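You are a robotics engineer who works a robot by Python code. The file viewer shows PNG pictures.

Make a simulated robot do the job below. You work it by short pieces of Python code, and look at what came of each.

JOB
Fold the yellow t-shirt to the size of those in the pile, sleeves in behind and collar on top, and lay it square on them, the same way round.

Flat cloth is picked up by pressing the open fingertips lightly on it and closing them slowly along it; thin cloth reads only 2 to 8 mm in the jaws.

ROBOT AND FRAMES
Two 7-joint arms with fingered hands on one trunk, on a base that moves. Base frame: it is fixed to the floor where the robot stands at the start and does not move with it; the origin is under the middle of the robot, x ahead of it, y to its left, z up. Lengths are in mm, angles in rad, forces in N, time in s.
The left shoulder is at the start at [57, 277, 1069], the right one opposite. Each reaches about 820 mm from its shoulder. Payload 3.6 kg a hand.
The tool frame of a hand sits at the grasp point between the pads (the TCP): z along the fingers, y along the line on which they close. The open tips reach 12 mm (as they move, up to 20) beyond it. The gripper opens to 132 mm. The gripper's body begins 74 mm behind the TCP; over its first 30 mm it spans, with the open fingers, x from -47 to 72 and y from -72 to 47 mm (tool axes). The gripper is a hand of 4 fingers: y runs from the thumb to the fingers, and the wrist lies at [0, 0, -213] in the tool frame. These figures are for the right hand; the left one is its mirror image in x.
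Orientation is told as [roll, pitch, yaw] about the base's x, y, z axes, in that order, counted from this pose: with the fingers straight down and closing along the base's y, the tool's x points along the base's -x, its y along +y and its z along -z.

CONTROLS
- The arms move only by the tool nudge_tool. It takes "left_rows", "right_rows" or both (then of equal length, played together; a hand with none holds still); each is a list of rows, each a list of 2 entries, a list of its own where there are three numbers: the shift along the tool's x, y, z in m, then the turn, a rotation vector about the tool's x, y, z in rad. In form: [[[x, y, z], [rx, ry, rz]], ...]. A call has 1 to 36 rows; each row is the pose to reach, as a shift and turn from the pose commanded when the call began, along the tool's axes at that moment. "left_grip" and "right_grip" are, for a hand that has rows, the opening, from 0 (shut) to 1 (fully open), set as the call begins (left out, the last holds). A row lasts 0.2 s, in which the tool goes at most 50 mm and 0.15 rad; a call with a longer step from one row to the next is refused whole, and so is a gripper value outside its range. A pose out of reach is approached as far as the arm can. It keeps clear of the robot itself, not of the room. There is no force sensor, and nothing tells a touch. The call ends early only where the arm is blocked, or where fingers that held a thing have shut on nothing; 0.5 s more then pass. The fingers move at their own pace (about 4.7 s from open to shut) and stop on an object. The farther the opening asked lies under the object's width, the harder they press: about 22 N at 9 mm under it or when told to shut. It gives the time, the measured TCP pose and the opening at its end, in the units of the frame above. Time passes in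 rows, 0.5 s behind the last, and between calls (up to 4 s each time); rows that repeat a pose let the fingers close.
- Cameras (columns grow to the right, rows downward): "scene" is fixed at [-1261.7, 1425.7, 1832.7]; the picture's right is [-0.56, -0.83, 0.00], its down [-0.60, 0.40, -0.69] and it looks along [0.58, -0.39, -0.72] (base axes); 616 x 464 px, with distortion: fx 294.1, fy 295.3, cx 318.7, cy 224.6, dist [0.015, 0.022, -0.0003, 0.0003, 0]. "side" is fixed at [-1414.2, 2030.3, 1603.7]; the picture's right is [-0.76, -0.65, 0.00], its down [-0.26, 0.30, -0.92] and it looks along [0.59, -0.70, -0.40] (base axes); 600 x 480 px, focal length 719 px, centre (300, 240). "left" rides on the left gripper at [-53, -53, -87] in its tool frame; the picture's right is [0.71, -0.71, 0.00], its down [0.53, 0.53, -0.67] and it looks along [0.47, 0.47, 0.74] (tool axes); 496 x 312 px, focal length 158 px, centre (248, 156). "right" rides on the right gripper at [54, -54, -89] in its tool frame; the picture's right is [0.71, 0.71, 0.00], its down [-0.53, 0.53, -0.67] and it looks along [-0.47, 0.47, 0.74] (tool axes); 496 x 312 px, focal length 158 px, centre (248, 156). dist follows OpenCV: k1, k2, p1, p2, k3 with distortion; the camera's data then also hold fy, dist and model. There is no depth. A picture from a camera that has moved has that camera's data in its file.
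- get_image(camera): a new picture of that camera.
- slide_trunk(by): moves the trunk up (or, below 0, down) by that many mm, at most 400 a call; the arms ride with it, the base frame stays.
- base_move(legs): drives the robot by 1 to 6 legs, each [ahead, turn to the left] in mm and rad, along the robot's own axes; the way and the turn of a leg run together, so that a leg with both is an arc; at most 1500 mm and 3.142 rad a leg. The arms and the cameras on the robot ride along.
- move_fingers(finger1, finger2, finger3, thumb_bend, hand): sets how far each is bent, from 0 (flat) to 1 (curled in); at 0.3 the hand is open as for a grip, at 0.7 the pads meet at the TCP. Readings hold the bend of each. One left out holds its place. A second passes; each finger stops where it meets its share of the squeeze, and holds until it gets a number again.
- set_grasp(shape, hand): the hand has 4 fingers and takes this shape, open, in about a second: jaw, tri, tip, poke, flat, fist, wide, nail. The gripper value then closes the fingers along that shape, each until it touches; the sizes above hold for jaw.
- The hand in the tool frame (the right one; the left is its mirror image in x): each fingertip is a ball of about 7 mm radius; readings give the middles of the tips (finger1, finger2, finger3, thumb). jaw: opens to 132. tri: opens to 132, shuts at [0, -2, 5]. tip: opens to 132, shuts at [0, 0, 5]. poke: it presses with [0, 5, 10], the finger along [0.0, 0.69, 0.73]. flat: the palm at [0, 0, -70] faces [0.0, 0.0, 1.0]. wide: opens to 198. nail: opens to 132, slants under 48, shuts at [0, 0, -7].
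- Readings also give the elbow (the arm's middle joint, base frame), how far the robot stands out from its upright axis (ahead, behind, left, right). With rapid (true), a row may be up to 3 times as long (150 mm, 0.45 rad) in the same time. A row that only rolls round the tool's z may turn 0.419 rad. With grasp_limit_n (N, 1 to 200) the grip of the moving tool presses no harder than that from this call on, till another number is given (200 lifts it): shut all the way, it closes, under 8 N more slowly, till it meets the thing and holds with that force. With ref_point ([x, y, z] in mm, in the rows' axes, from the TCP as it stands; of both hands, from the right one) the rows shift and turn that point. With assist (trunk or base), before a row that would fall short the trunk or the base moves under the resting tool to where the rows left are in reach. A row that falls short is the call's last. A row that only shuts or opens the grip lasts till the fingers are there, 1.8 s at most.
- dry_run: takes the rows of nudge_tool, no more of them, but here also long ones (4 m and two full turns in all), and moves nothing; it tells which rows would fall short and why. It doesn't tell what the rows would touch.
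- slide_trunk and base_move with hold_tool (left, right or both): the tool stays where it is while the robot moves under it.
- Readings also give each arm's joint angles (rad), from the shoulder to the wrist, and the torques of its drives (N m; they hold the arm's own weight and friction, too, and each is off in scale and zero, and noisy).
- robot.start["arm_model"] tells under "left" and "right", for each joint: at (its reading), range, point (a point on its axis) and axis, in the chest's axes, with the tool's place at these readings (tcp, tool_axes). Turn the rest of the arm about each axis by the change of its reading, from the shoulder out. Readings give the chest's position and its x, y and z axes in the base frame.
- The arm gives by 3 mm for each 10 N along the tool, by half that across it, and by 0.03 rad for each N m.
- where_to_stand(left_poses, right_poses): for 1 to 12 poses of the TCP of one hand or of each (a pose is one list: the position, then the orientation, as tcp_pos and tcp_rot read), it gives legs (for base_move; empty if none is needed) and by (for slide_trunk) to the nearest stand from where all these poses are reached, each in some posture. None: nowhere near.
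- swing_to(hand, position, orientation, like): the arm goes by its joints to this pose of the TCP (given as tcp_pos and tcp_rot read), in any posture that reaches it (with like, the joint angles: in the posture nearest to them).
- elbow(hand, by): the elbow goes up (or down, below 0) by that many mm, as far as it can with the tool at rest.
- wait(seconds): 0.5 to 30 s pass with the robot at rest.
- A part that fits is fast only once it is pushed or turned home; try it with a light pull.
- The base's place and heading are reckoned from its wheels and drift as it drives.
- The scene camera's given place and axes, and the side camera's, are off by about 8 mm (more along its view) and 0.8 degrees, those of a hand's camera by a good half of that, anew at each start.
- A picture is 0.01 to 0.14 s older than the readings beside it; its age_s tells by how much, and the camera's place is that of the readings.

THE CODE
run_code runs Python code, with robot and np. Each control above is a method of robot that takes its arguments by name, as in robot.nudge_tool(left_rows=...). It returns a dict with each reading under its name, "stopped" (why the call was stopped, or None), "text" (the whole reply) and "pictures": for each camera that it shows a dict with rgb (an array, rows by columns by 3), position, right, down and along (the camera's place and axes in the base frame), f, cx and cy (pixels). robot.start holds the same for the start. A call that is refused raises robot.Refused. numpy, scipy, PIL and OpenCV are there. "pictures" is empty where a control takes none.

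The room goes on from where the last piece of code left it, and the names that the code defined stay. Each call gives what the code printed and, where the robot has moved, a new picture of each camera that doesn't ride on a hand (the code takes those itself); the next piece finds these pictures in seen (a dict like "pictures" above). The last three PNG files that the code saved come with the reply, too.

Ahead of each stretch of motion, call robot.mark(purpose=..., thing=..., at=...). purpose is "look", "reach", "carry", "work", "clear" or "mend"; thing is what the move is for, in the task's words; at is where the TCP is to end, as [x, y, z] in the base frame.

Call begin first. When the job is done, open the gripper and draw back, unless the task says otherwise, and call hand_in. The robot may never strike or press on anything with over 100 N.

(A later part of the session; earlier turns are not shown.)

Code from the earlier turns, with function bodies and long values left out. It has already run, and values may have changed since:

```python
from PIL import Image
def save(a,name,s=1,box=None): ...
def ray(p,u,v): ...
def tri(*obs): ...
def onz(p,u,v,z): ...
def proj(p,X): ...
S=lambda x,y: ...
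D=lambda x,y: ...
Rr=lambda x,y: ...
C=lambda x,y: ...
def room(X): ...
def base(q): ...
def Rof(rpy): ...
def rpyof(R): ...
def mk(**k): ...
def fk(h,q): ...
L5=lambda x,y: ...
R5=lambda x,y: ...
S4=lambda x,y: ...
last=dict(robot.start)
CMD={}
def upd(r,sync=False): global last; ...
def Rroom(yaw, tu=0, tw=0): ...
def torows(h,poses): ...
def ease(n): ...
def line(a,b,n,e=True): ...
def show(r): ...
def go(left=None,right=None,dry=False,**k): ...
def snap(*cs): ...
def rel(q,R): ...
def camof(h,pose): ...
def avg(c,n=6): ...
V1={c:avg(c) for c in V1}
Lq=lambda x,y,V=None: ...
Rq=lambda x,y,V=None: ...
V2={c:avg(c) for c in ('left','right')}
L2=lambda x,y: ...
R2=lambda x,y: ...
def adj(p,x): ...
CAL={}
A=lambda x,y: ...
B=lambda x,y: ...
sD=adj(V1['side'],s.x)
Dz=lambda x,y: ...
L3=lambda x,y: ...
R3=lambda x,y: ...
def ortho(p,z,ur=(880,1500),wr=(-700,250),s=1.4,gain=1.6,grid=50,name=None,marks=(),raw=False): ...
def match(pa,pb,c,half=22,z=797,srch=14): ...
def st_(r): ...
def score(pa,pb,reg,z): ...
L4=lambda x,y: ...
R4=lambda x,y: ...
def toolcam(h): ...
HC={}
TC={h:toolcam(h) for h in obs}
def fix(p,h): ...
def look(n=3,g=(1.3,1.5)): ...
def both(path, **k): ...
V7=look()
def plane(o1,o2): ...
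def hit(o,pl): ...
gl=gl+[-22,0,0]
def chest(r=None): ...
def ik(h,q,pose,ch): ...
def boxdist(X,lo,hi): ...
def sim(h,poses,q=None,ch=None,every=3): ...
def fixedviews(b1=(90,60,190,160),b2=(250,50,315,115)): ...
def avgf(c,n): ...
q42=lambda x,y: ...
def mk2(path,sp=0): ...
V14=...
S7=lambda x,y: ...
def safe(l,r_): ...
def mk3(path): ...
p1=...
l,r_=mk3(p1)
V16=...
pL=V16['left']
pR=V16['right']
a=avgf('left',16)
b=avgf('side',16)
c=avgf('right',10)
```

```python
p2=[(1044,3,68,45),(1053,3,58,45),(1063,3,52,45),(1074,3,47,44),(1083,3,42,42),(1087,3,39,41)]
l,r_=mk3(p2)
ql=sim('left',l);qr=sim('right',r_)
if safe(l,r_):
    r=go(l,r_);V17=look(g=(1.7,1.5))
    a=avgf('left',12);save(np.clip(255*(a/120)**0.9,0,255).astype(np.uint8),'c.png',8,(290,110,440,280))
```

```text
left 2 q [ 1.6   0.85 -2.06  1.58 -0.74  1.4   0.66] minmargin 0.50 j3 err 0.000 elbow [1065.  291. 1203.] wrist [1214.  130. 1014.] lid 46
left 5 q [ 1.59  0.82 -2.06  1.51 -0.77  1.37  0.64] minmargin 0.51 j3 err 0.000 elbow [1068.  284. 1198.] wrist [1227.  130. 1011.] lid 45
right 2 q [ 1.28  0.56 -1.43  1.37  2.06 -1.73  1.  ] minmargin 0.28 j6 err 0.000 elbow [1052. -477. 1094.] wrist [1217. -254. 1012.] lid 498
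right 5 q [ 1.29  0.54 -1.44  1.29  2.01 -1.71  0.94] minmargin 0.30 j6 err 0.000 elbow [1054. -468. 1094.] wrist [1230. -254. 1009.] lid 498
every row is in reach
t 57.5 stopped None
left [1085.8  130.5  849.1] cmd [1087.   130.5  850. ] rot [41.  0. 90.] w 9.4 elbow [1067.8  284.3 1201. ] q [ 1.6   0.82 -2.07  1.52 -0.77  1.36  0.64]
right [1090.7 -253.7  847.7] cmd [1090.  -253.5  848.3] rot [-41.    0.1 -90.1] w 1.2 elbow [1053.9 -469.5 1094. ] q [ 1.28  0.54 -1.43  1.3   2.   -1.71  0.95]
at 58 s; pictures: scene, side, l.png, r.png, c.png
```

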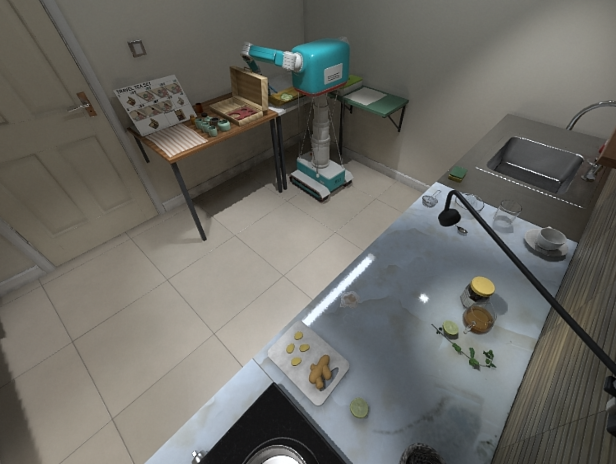

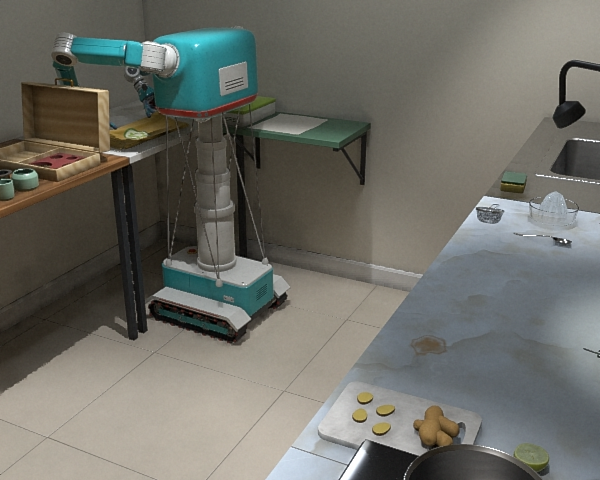

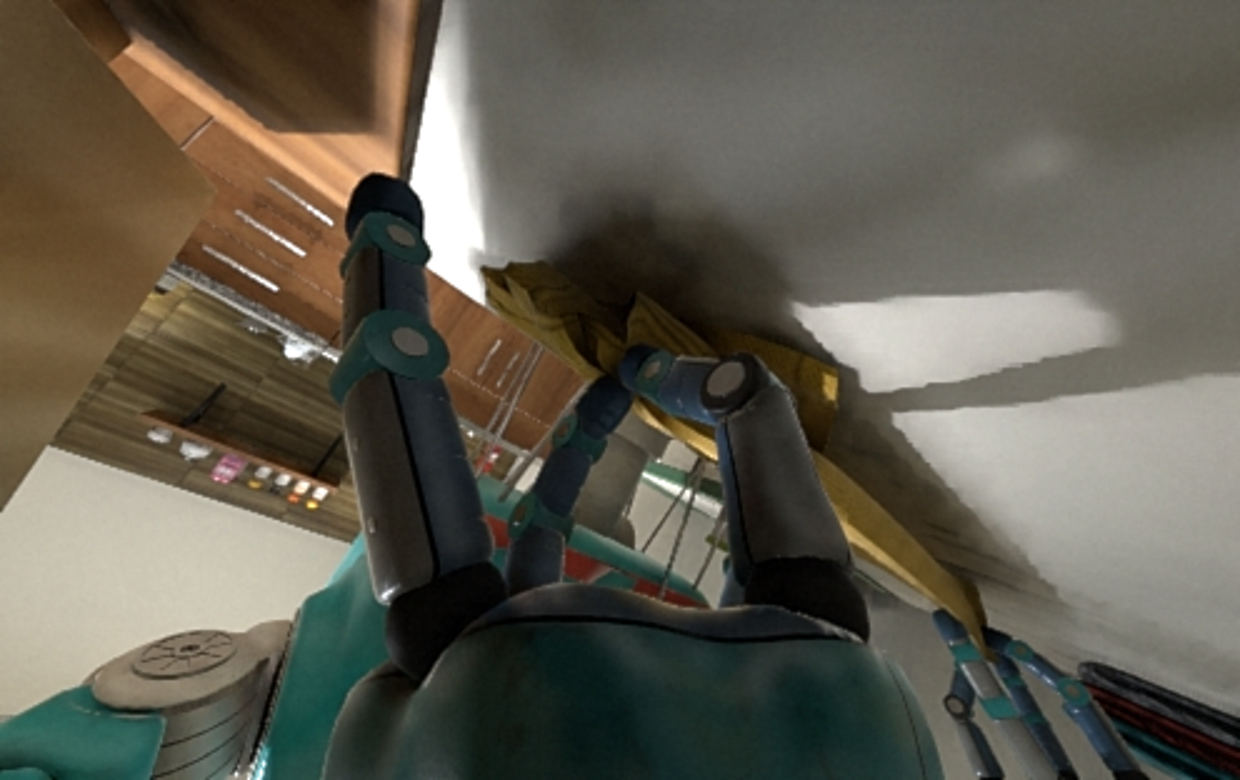

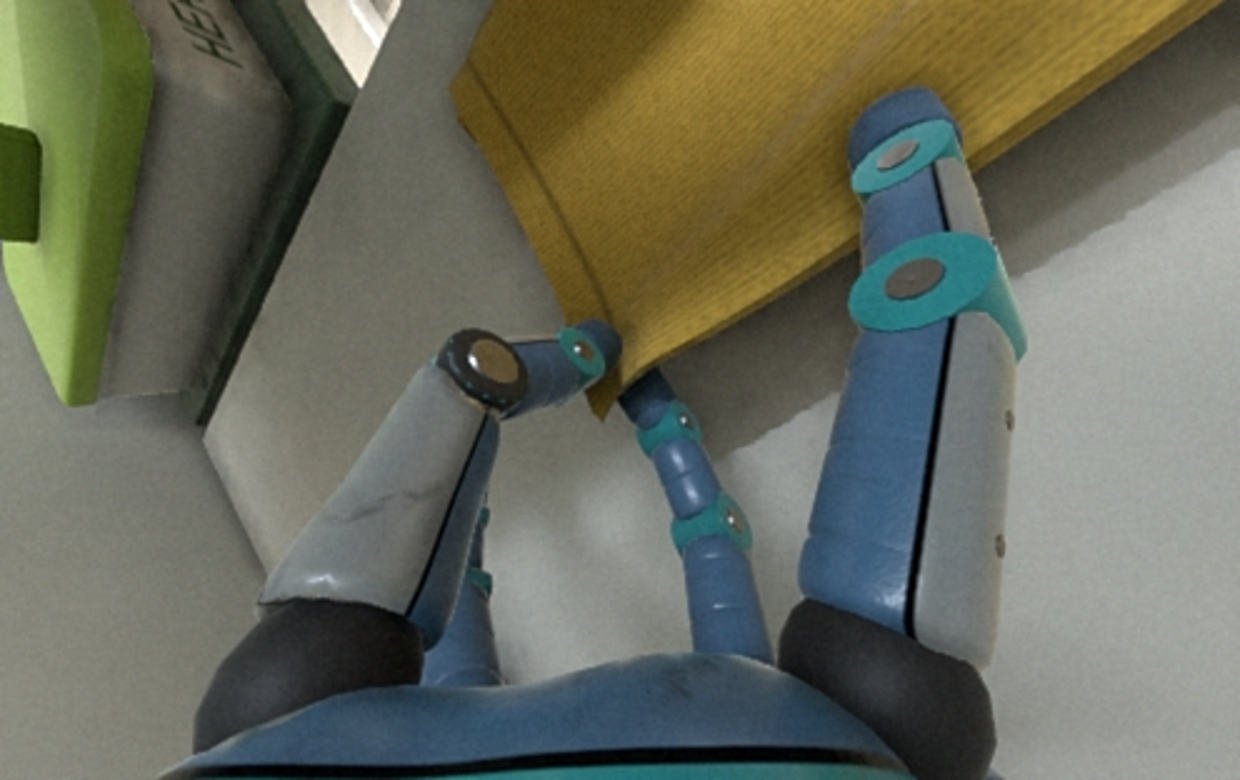

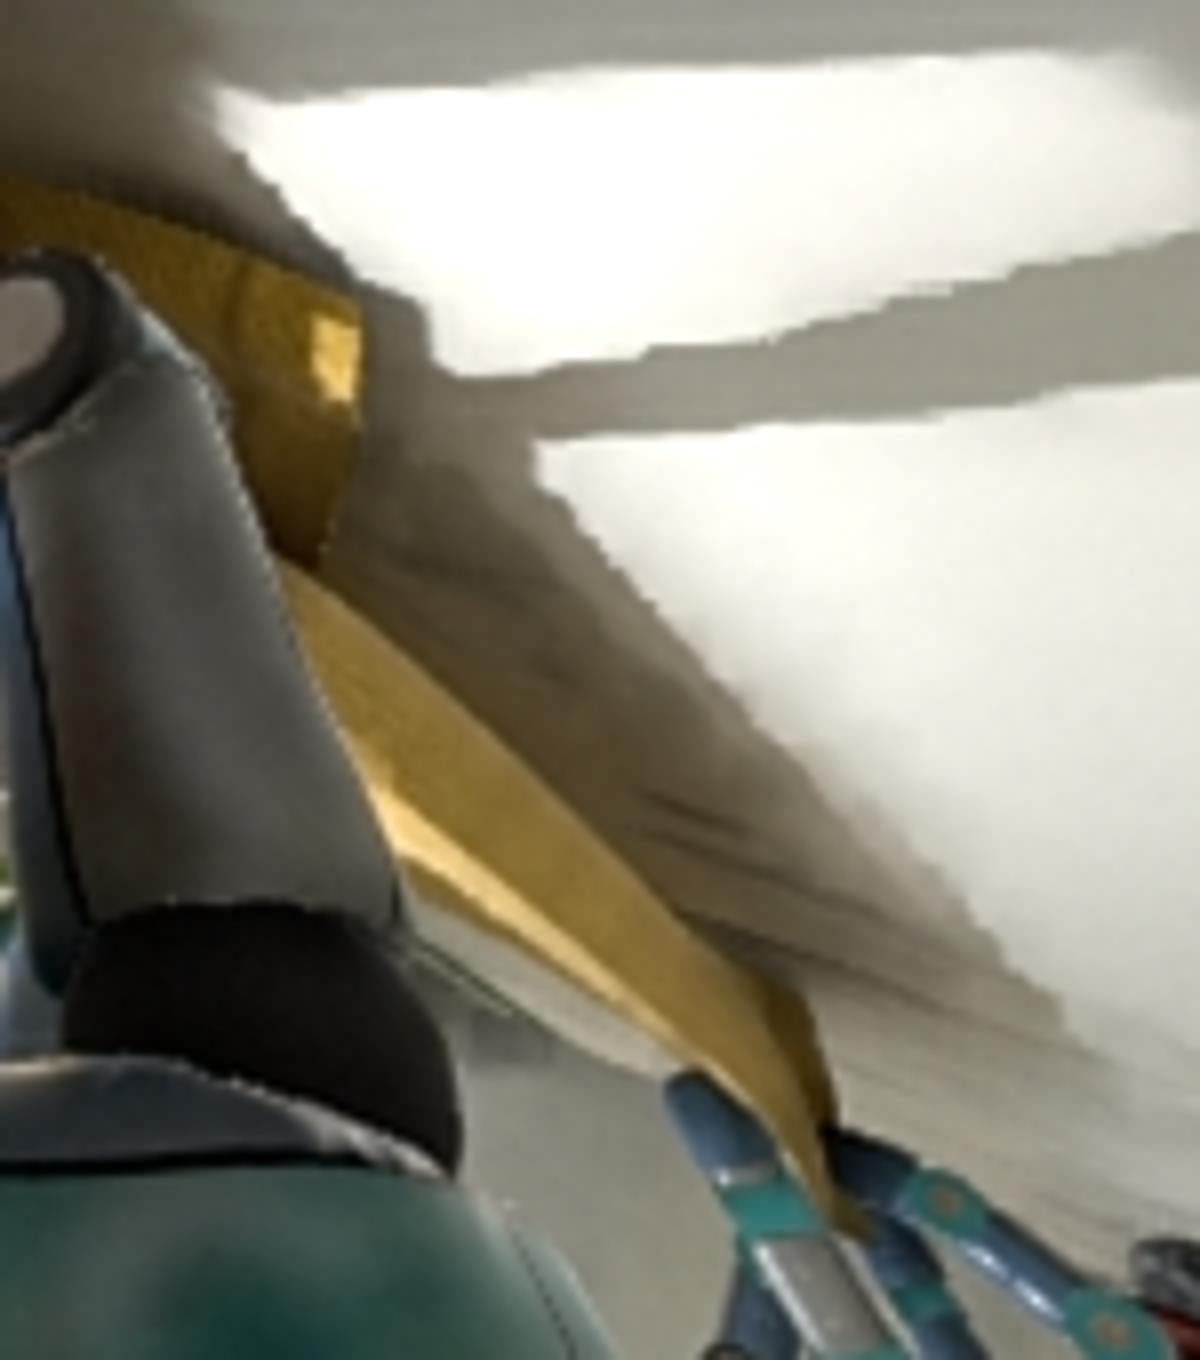

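```python
pL=V17['left'];pR=V17['right']
print('near crest',[room(onz(pR,451/2.5,90/2.5,z)) for z in (803,810,818)],[room(onz(pR,495/2.5,0,z)) for z in (805,812)], 'table edge',room(onz(pR,400/2.5,0,799)))
print('far hem corner',[room(onz(pL,290+803/8,110+990/8,z)) for z in (801,806,812)])
print('near sleeve tip',[room(onz(pL,837/2.5,368/2.5,z)) for z in (801,808)])
b=avgf('side',12);save(np.clip(255*(b/170)**0.9,0,255).astype(np.uint8),'s.png',13,(105,100,205,160))
```

```text
near crest [array([ 940.8, -269.1,  803. ]), array([ 949.5, -265.8,  810. ]), array([ 959.4, -261.9,  818. ])] [array([ 940.3, -232. ,  805. ]), array([ 949.1, -230.5,  812. ])] table edge [ 884.2 -267.9  799. ]
far hem corner [array([1075.6, -248.2,  801. ]), array([1082.7, -220.6,  806. ]), array([1091.2, -187.4,  812. ])]
near sleeve tip [array([1107.6,   69.8,  801. ]), array([1114.7,   80.3,  808. ])]
at 58 s; pictures: s.png
```

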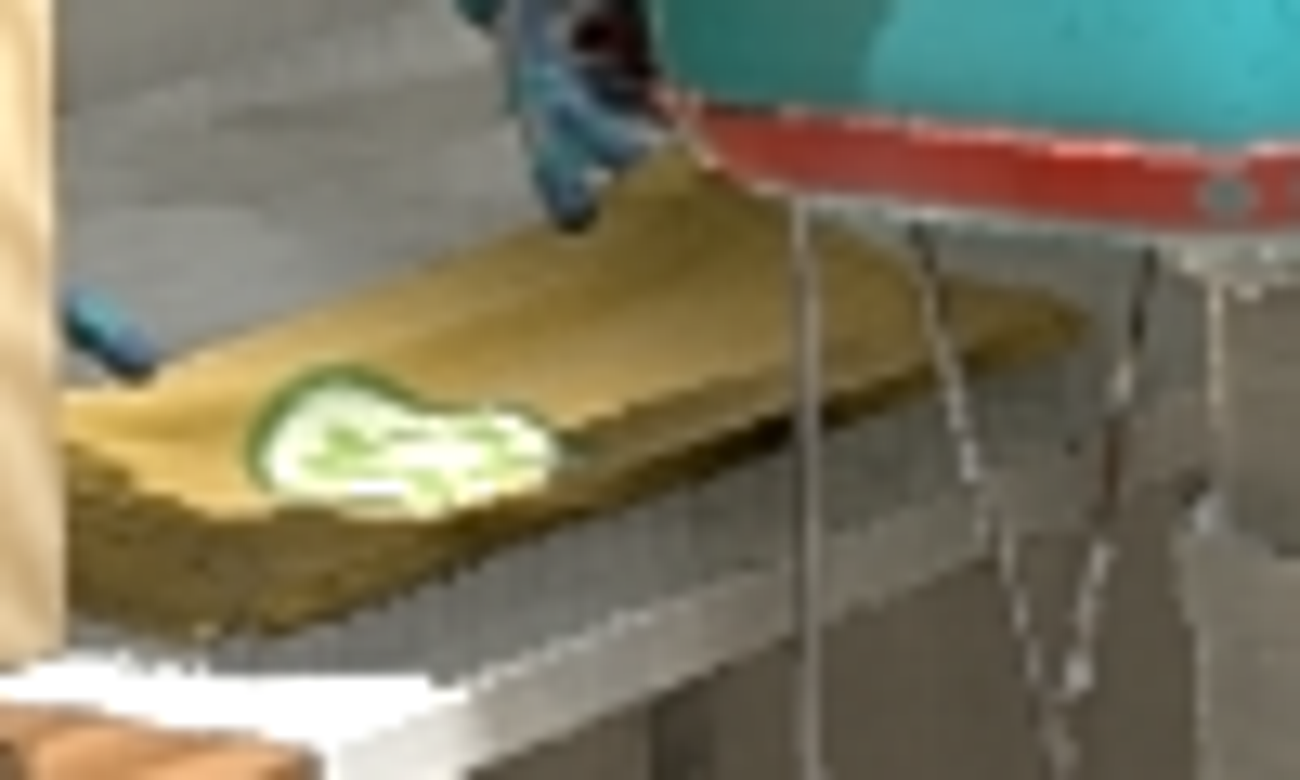

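```python
p3=[(1094,3,33,39),(1103,3,25,35),(1111,3,17,31),(1115,3,13,28),(1116,3,12,27)]
l,r_=mk3(p3)
ql=sim('left',l);qr=sim('right',r_)
if safe(l,r_):
    r=go(l,r_);V18=look(g=(1.7,1.5))
    pR=V18['right']
    b=avgf('side',12);save(np.clip(255*(b/170)**0.9,0,255).astype(np.uint8),'s.png',13,(105,100,205,160))
```

```text
left 2 q [ 1.61  0.83 -2.09  1.54 -0.87  1.2   0.67] minmargin 0.48 j3 err 0.000 elbow [1068.  284. 1203.] wrist [1221.  130. 1010.] lid 47
left 4 q [ 1.62  0.84 -2.1   1.58 -0.92  1.13  0.71] minmargin 0.47 j3 err 0.000 elbow [1067.  287. 1208.] wrist [1213.  130. 1013.] lid 49
right 2 q [ 1.29  0.55 -1.45  1.33  1.87 -1.58  0.95] minmargin 0.42 j6 err 0.000 elbow [1054. -472. 1096.] wrist [1224. -253. 1009.] lid 498
right 4 q [ 1.29  0.57 -1.46  1.38  1.82 -1.53  0.98] minmargin 0.48 j6 err 0.000 elbow [1053. -477. 1098.] wrist [1216. -253. 1011.] lid 498
every row is in reach
t 59.1 stopped None
left [1115.5  130.6  821.7] cmd [1116.   130.5  823. ] rot [26.8  0.2 89.7] w 9.4 elbow [1065.9  289.1 1207.9] q [ 1.62  0.85 -2.1   1.6  -0.93  1.12  0.71]
right [1118.8 -253.9  820.8] cmd [1119.  -253.5  821.3] rot [-27.1  -0.1 -90. ] w 1.2 elbow [1053.7 -476.7 1103.1] q [ 1.31  0.57 -1.48  1.38  1.84 -1.52  0.98]
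at 59 s; pictures: scene, side, l.png, r.png, s.png
```

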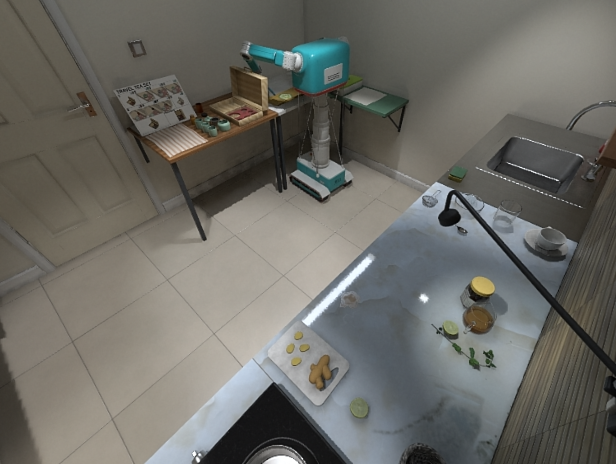

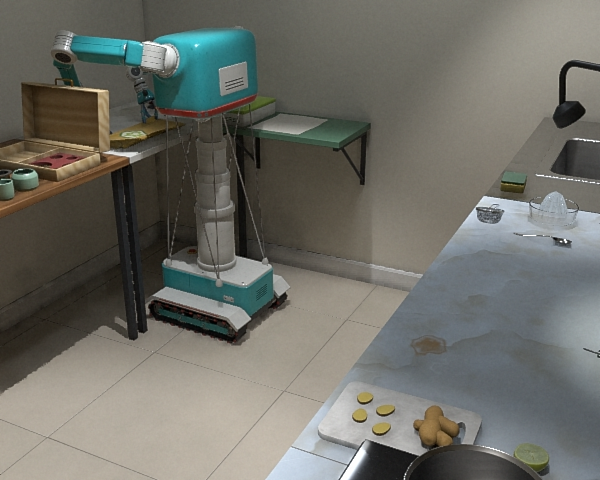

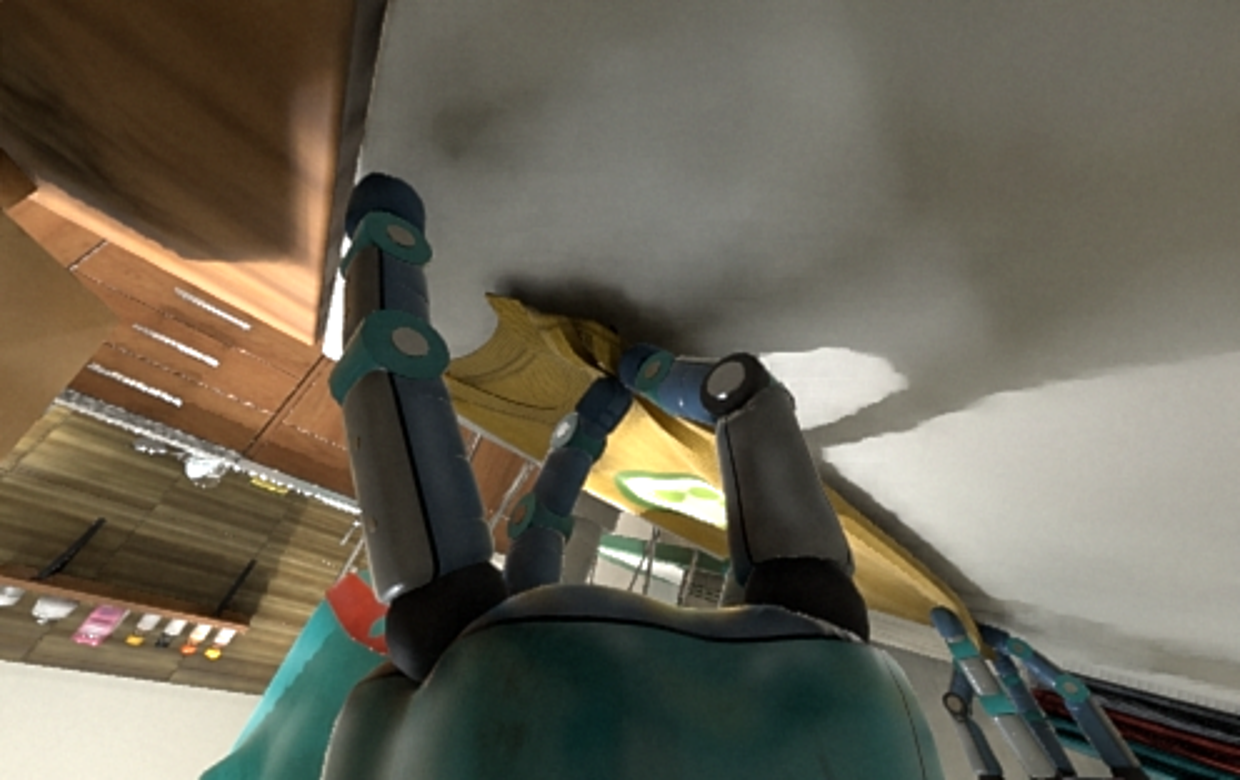

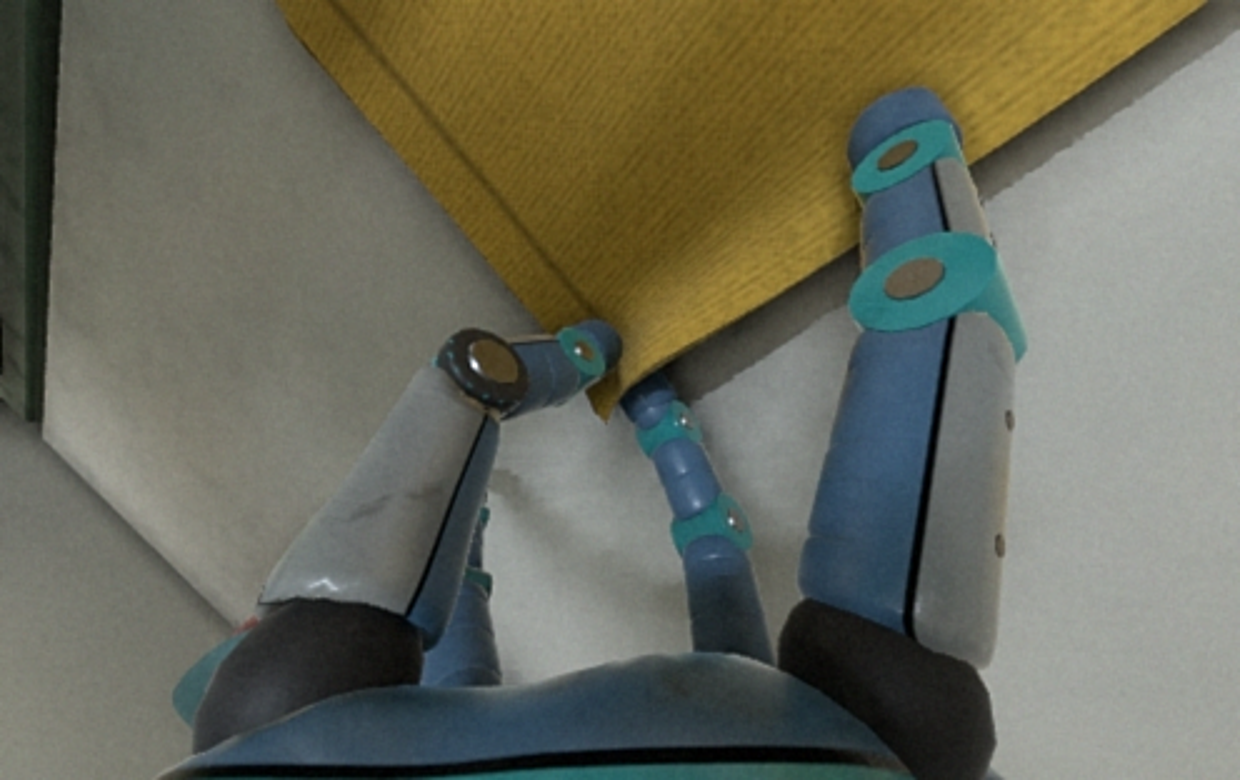

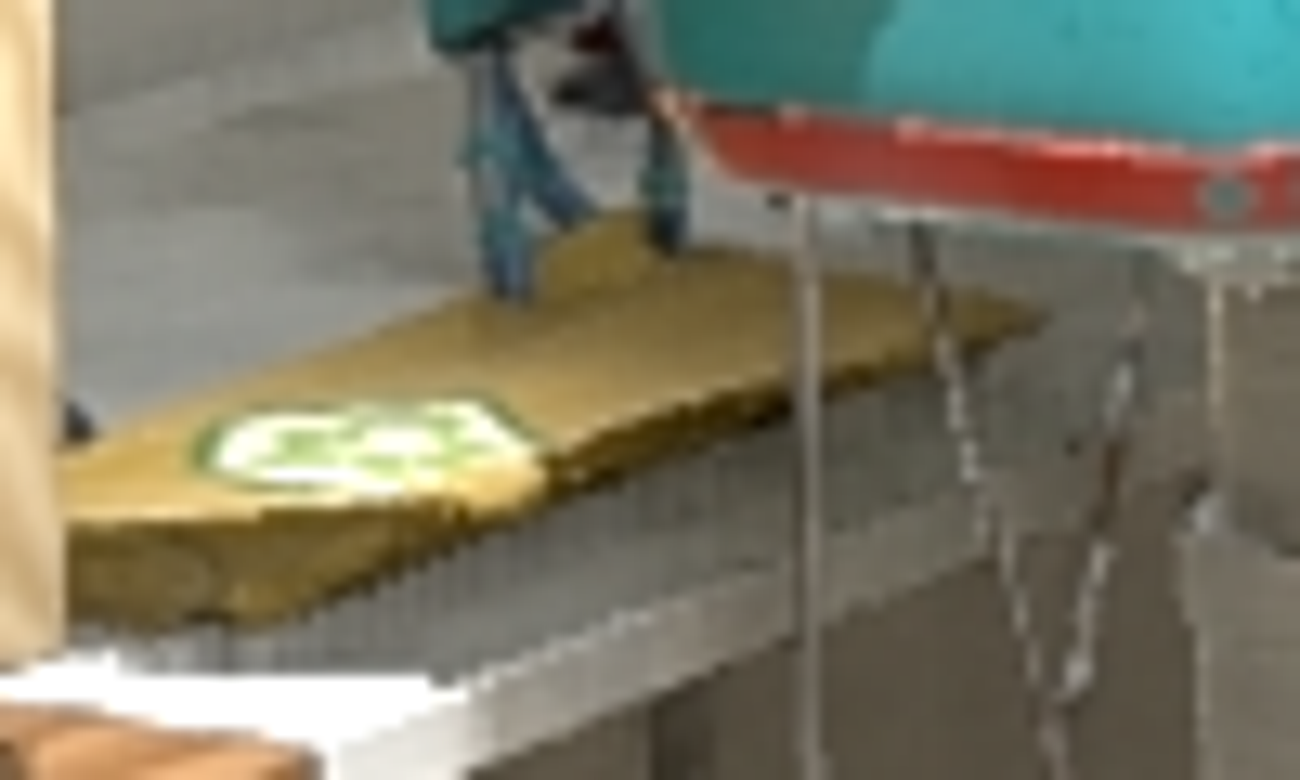

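```python
robot.mark(purpose='clear',thing='yellow t-shirt, far fold',at=list(base([1135,130,865])))
p4=[(1116,3,13,27),(1117,3,15,27),(1119,3,19,26),(1122,3,25,24),(1126,3,33,22),(1130,3,44,19),(1132,3,58,15)]
l,r_=mk3(p4)
# then on toward the hover over the strip's middle
HL=(base([1075,70,960]),Rroom(90,0,0));HR=(base([1135,-200,950]),Rroom(-90,0,0))
l2=line(l[-1],HL,6);r2=line(r_[-1],HR,6)
ql=sim('left',l+l2);qr=sim('right',r_+r2)
if safe(l+l2,r_+r2):
    r=go(l,r_,left_grip=0.35,right_grip=0.35)
    robot.mark(purpose='reach',thing='yellow t-shirt, middle of the folded strip',at=list(HL[0]))
    if not r['stopped']: r=go(l2,r2)
    st_(r)
    V19=look(g=(1.5,1.5))
    a=ortho(V19['left'],808,ur=(900,1200),wr=(-330,230),s=2.2,gain=1.7);b=ortho(V19['right'],808,ur=(900,1200),wr=(-330,230),s=2.2,gain=1.7)
    im=Image.new('RGB',(a.width,a.height*2));im.paste(a,(0,0));im.paste(b,(0,a.height));im.save('a.png')
```

```text
left 2 q [ 1.64  0.85 -2.09  1.6  -0.94  1.13  0.72] minmargin 0.47 j3 err 0.000 elbow [1065.  289. 1214.] wrist [1212.  130. 1021.] lid 51
left 5 q [ 1.73  0.91 -2.11  1.71 -1.01  1.05  0.8 ] minmargin 0.45 j3 err 0.000 elbow [1055.  298. 1243.] wrist [1199.  130. 1056.] lid 69
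left 8 q [ 1.89  0.98 -2.15  1.95 -1.14  0.94  1.02] minmargin 0.42 j3 err 0.000 elbow [1037.  303. 1289.] wrist [1154.  112. 1105.] lid 110
left 11 q [ 2.11  0.99 -2.15  2.21 -1.26  0.87  1.34] minmargin 0.31 j4 err 0.000 elbow [1015.  291. 1342.] wrist [1089.   77. 1162.] lid 168
left 12 q [ 2.15  0.99 -2.15  2.25 -1.29  0.87  1.4 ] minmargin 0.26 j4 err 0.000 elbow [1010.  287. 1353.] wrist [1075.   70. 1173.] lid 175
right 2 q [ 1.32  0.58 -1.47  1.39  1.83 -1.51  0.99] minmargin 0.49 j6 err 0.000 elbow [1055. -478. 1107.] wrist [1215. -254. 1020.] lid 498
right 5 q [ 1.37  0.64 -1.46  1.52  1.77 -1.47  1.07] minmargin 0.54 j6 err 0.000 elbow [1055. -491. 1130.] wrist [1202. -254. 1055.] lid 498
right 8 q [ 1.45  0.68 -1.44  1.67  1.7  -1.43  1.21] minmargin 0.57 j6 err 0.000 elbow [1056. -495. 1159.] wrist [1174. -238. 1101.] lid 483
right 11 q [ 1.56  0.67 -1.41  1.79  1.65 -1.43  1.38] minmargin 0.57 j6 err 0.000 elbow [1060. -481. 1193.] wrist [1142. -206. 1153.] lid 451
right 12 q [ 1.58  0.67 -1.4   1.8   1.63 -1.44  1.41] minmargin 0.57 j6 err 0.000 elbow [1061. -477. 1200.] wrist [1135. -200. 1163.] lid 445
every row is in reach
t 61.0 stopped None
left [1131.7  130.5  868.9] cmd [1132.   130.5  869. ] rot [14.8  0.  89.8] w 46.0 elbow [1046.7  303.1 1263.1] q [ 1.8   0.95 -2.14  1.8  -1.06  0.99  0.86]
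right [1135.6 -254.3  866.5] cmd [1135.  -253.5  867.3] rot [-14.9   0.1 -90. ] w 48.0 elbow [1052.1 -500.1 1141. ] q [ 1.39  0.68 -1.44  1.6   1.73 -1.45  1.12]
t 62.7 stopped None
left [1074.5   70.4  959.2] cmd [1075.   70.  960.] rot [-0.3  0.1 89.7] w 46.0 elbow [1007.5  286.2 1355.9] q [ 2.17  0.99 -2.16  2.26 -1.29  0.85  1.4 ]
right [1134.6 -200.3  949.2] cmd [1135. -200.  950.] rot [  0.3  -0.1 -90. ] w 48.0 elbow [1060.7 -477.4 1200.9] q [ 1.59  0.67 -1.4   1.81  1.63 -1.44  1.42]
left 959.2 [10.33, 1.83, 3.36, -2.16, 0.08, 0.11, -0.07] [[-96.0, -0.5, -10.1], [0.5, 30.1, 5.0], [96.1, -0.6, -8.4], [0.8, -29.6, 6.7]] [0.06, 0.56, 0.06, 0.57]
right 949.2 [12.32, 4.27, 6.41, 0.03, -0.03, -0.09, -0.08] [[94.8, 0.1, -8.3], [-0.1, 29.5, 5.6], [-93.1, -0.3, -7.2], [0.2, -30.5, 5.2]] [0.06, 0.56, 0.08, 0.55]
at 63 s; pictures: scene, side, l.png, r.png, a.png
```

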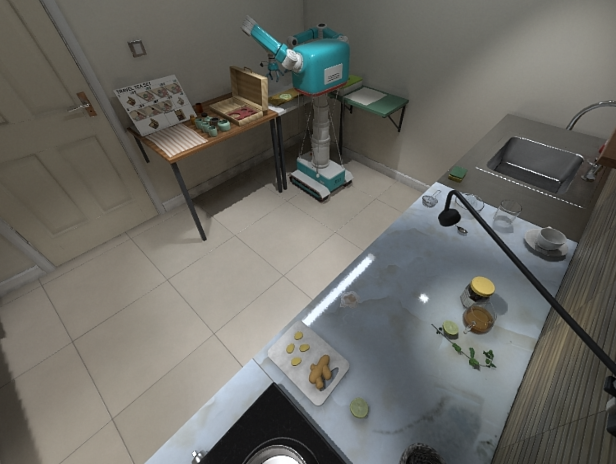

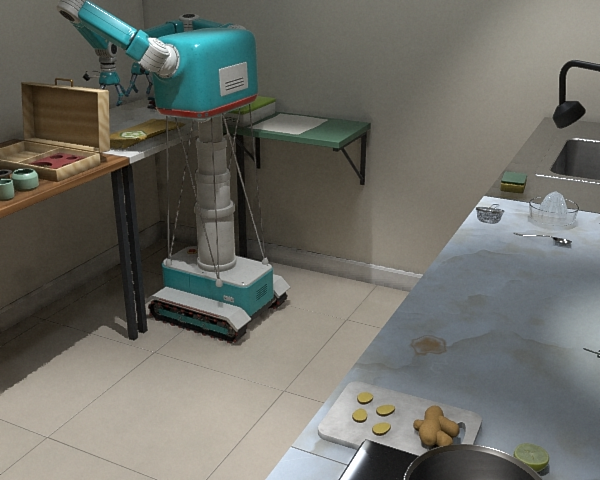

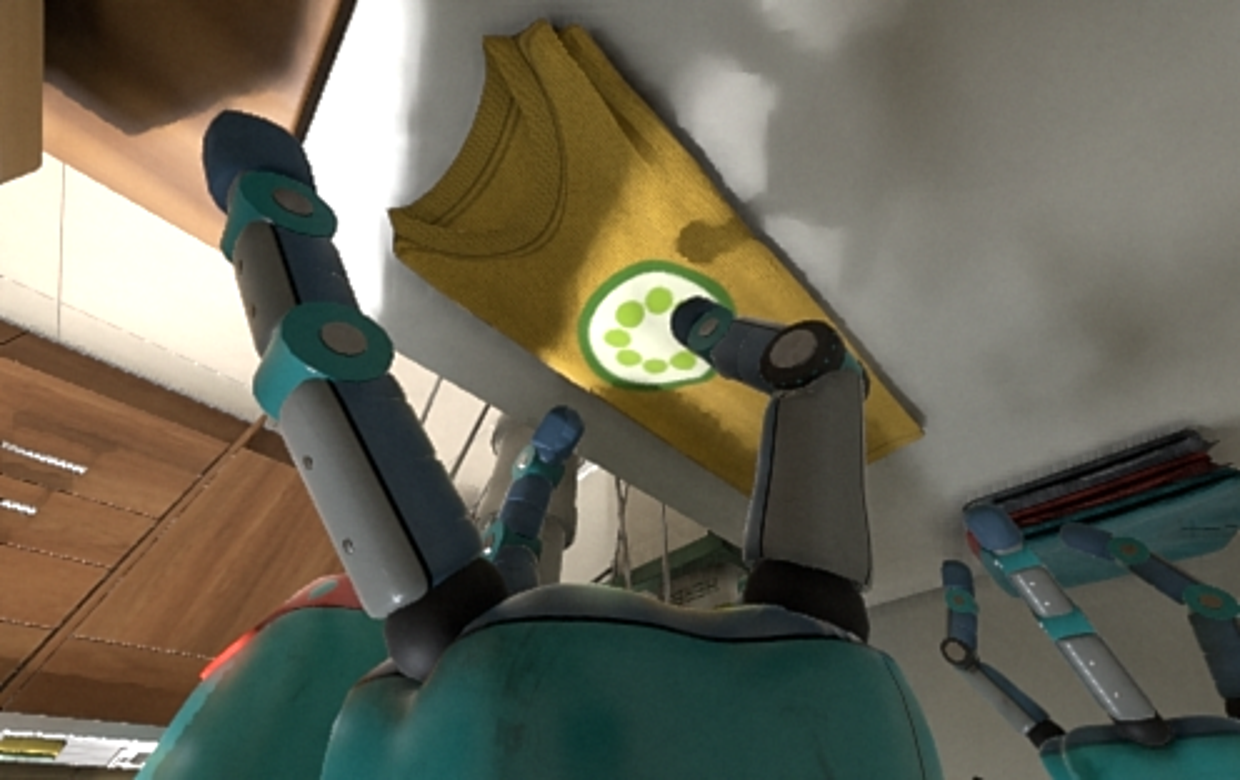

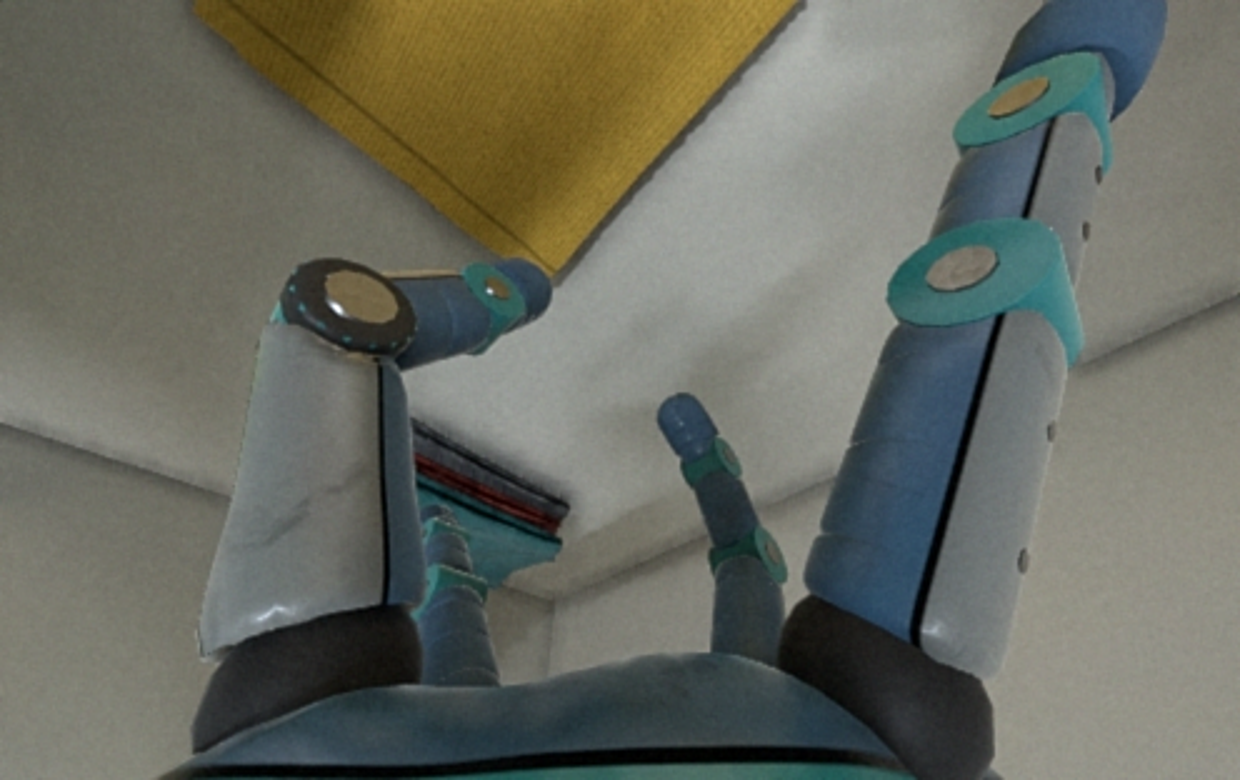

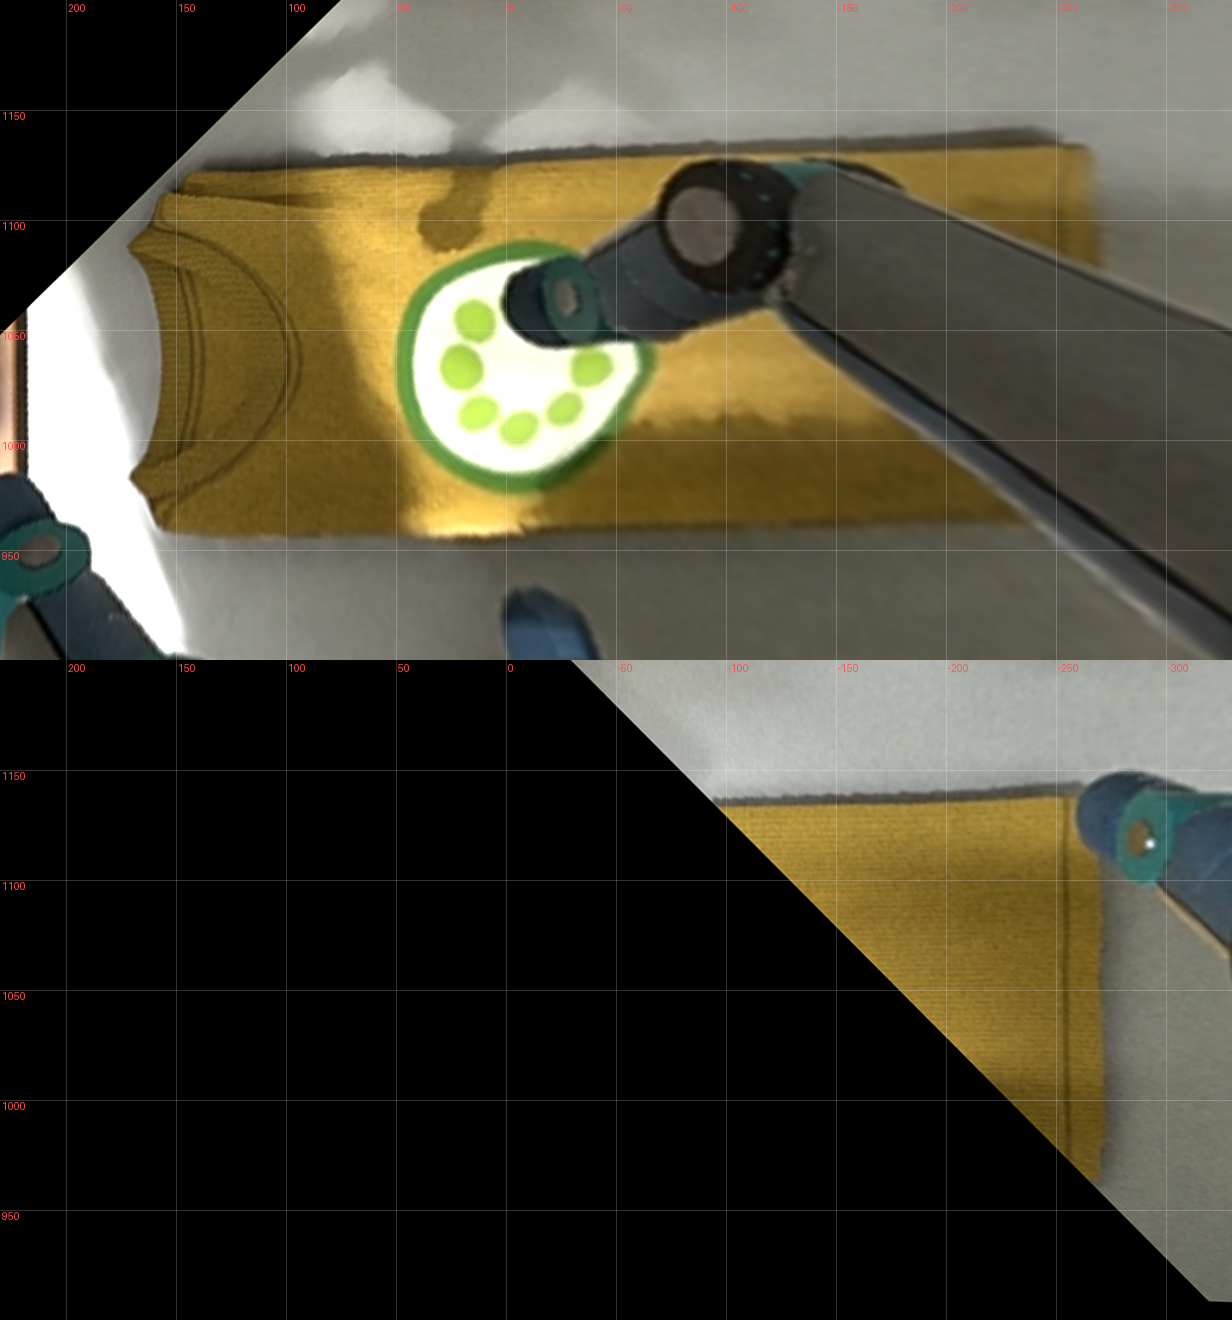

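```python
ims=[ortho(V[h],843,ur=(1060,1360),wr=(-680,-400),s=2.2,gain=2.0,grid=20) for V,h in ((V2,'right'),(V14,'right'))]
im=Image.new('RGB',(ims[0].width*2,ims[0].height));im.paste(ims[0],(0,0));im.paste(ims[1],(ims[0].width,0));im.save('a.png')
for n,o in dict(nl=[(V2['right'],600/2.5,54/2.5),(V14['right'],561/2.5,442/2.5),(V7['right'],268/2.5,303/2.5)],nr=[(V2['right'],480/2.5,194/2.5),(V7['right'],188/2.5,432/2.5)],tipL=[(V2['right'],180+886/8,5+826/8),(V14['right'],662/2.5,617/2.5),(V7['right'],523/2.5,476/2.5)],tipR=[(V2['right'],180+648/8,5+940/8),(V14['right'],593/2.5,639/2.5)],fr=[(V2['right'],180+530/8,5+948/8),(V14['right'],556/2.5,633/2.5)]).items():
    X,e=tri(*o);print(n,room(X),e)
# cables
sC2=adj(V1['scene'],CAL['scene']);sD2=adj(V1['side'],CAL['side'])
pl1=plane((V19['left'],440/2.5,378/2.5),(V19['left'],424/2.5,418/2.5));pl2=plane((V19['left'],489/2.5,404/2.5),(V19['left'],452/2.5,477/2.5))
for q in [(808,250),(815,500),(818,700)]:print('front-left cable',hit((sD,105+q[0]/13,100+q[1]/13),pl1),hit((sD,105+q[0]/13,100+q[1]/13),pl2))
print(last['chest position'],last['robot x, y, heading'],room([*last['robot x, y, heading'][:2],0]))
```

```text
nl [1114.9 -446.7  850. ] [1.9, 2.5, 1.4]
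nr [1106.5 -611.7  856.1] [2.5, 2.5]
tipL [1328.9 -488.3  842.9] [0.3, 1.2, 0.9]
tipR [1328.5 -593.6  842. ] [0.4, 0.4]
fr [1300.7 -629.2  849.7] [0.4, 0.4]
front-left cable [810.9  63.5 908.3] [829.7  38.5 900.5]
front-left cable [811.1  68.7 832.2] [838.2  32.8 819.8]
front-left cable [812.1  73.1 770.1] [846.   28.3 753.4]
[736.2, 70.0, 1153.4] [729.1, 68.8, 0.213] [ 724.  -110.1    0. ]
at 63 s; pictures: a.png
```

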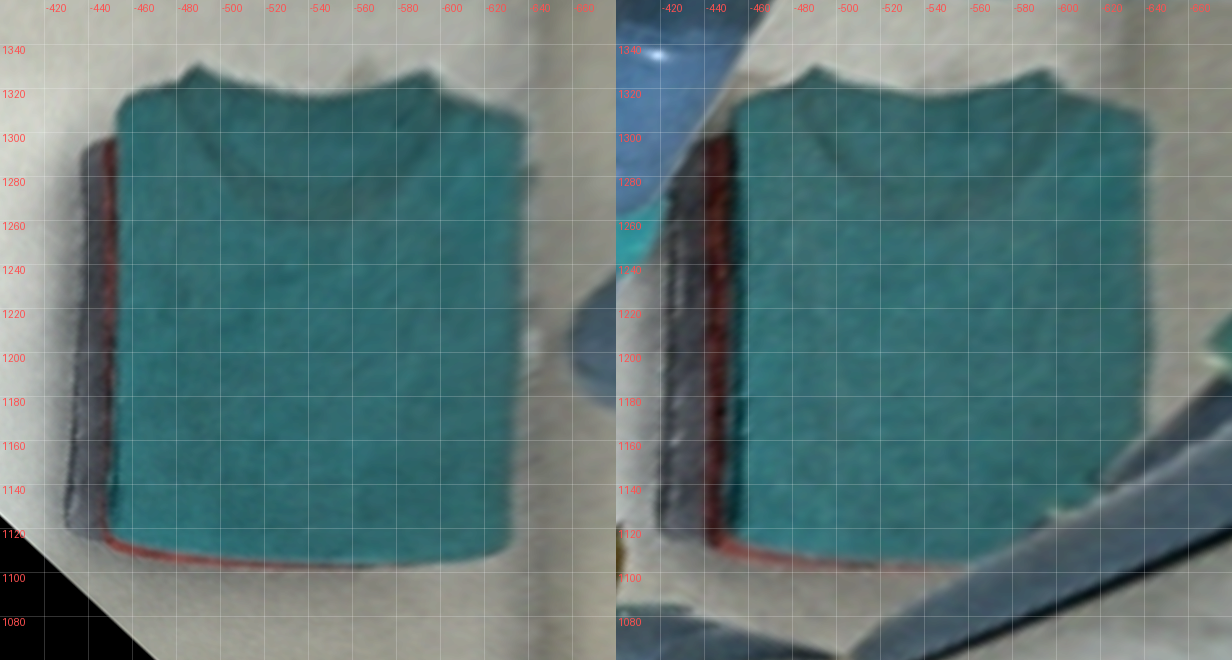

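```python
def dry(lp,rp):
    t=robot.dry_run(left_rows=torows('left',lp),right_rows=torows('right',rp))['text'];return ' | '.join(x[:230] for x in t.split('\n') if 'fingertips' not in x)
def trial(ul,ur,yl,yr,lean=3,w=-53,z=816):
    a=(base([ul,w,z]),Rroom(yl,lean));b=(base([ur,w,z]),Rroom(yr,-lean))
    a0=(base([ul-25,w,z+60]),a[1]);b0=(base([ur+25,w,z+60]),b[1])
    a1=(base([ul-25,w,z]),a[1]);b1=(base([ur+25,w,z]),b[1])
    print(ul,ur,yl,yr,dry(line(CMD['left'],a0,8)+[a1,a],line(CMD['right'],b0,8)+[b1,b]))
for yl,yr in [(90,-90),(100,-100),(110,-110),(120,-120),(90,85),(105,75)]:
    trial(974,1117,yl,yr)
```

```text
974 1117 90 -90 every row is in reach
974 1117 100 -100 every row is in reach
974 1117 110 -110 every row is in reach
974 1117 120 -120 every row is in reach
974 1117 90 85 every row is in reach
974 1117 105 75 every row is in reach
at 63 s; pictures: scene, side
```

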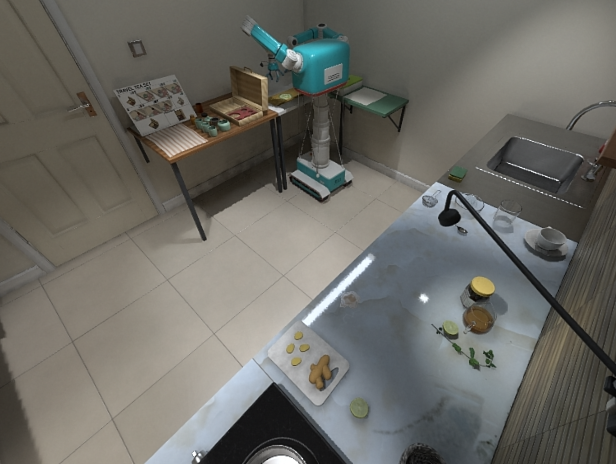

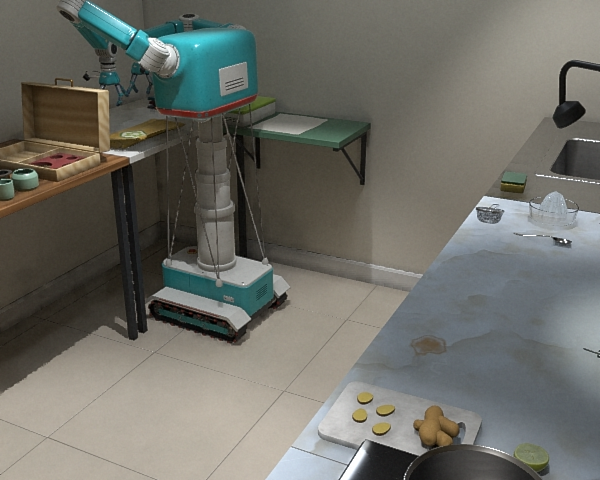

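```python
for ur in (1105,1090,1070,1040,1000):
    trial(974,ur,90,-90)
for ur in (1090,1070):
    trial(974,ur,110,-110)
```

```text
974 1105 90 -90 every row is in reach
974 1090 90 -90 every row is in reach
974 1070 90 -90 every row is in reach
974 1040 90 -90 every row is in reach
974 1000 90 -90 left hand would fall short: row 10 (row 10: the arm would meet the other arm; short by 24.0 mm and 0.0 rad; another posture of the arm reaches the last pose; with assist the robot looks for a place from which the rows are in reach | right hand would fall short: row 10 (row 10: the arm would meet the other arm; short by 17.0 mm and 0.0 rad; another posture of the arm reaches the last pose; with assist the robot looks for a place from which the rows are in reac
974 1090 110 -110 every row is in reach
974 1070 110 -110 every row is in reach
at 63 s; pictures: scene, side
```

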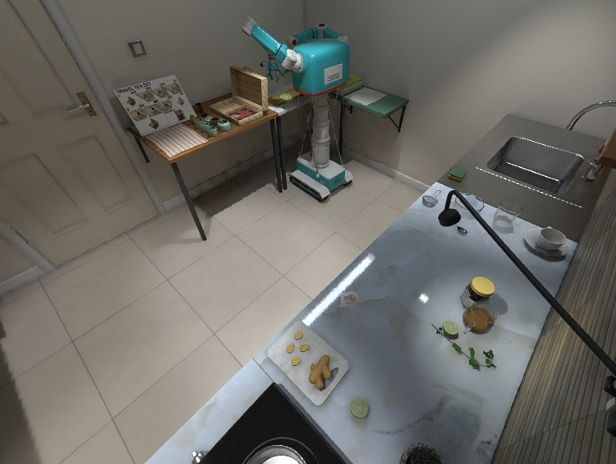

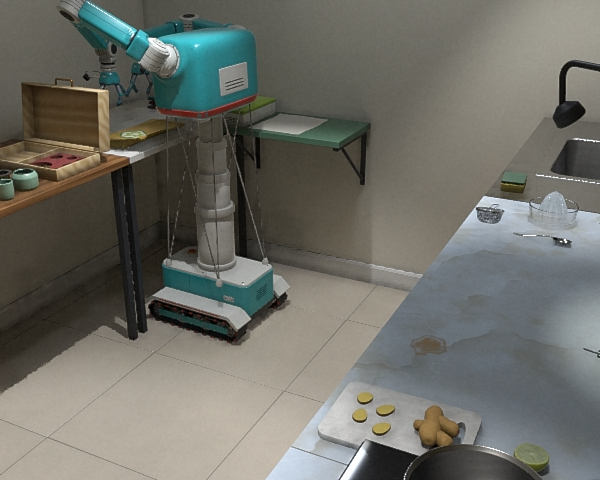

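```python
tc=adj(TC['right'],HC['right'])
def onx(x,y,xx):
    c,d=ray(tc,x/2.5,y/2.5);return (c+d*(xx-c[0])/d[0]).round(1)
for xx in (8,10,12):
    print(xx,'open46 thumb mid',onx(360,298,xx),'rim',onx(282,300,xx),'distal',onx(497,288,xx),'| shut mid',onx(492,362,xx),'rim',onx(438,362,xx), '| f2 mid',onx(768,548,xx),'| open132',onx(297,280,xx))
```

```text
8 open46 thumb mid [  8.  -51.7 -34.8] rim [  8.  -56.7 -41.5] distal [  8.  -37.3 -13.1] | shut mid [  8.  -33.2 -31.4] rim [  8.  -40.  -37.4] | f2 mid [  8.   46.1 -34.1] | open132 [  8.  -57.3 -37.7]
10 open46 thumb mid [ 10.  -51.4 -36.9] rim [ 10.  -56.2 -43.4] distal [ 10.  -37.7 -16.3] | shut mid [ 10.  -33.8 -33.7] rim [ 10.  -40.3 -39.5] | f2 mid [ 10.   41.6 -36.3] | open132 [ 10.  -56.8 -39.8]
12 open46 thumb mid [ 12.  -51.1 -39.1] rim [ 12.  -55.7 -45.2] distal [ 12.  -38.1 -19.5] | shut mid [ 12.  -34.5 -36. ] rim [ 12.  -40.6 -41.5] | f2 mid [ 12.   37.2 -38.5] | open132 [ 12.  -56.2 -41.8]
at 63 s; pictures: none, as the robot has not moved
```

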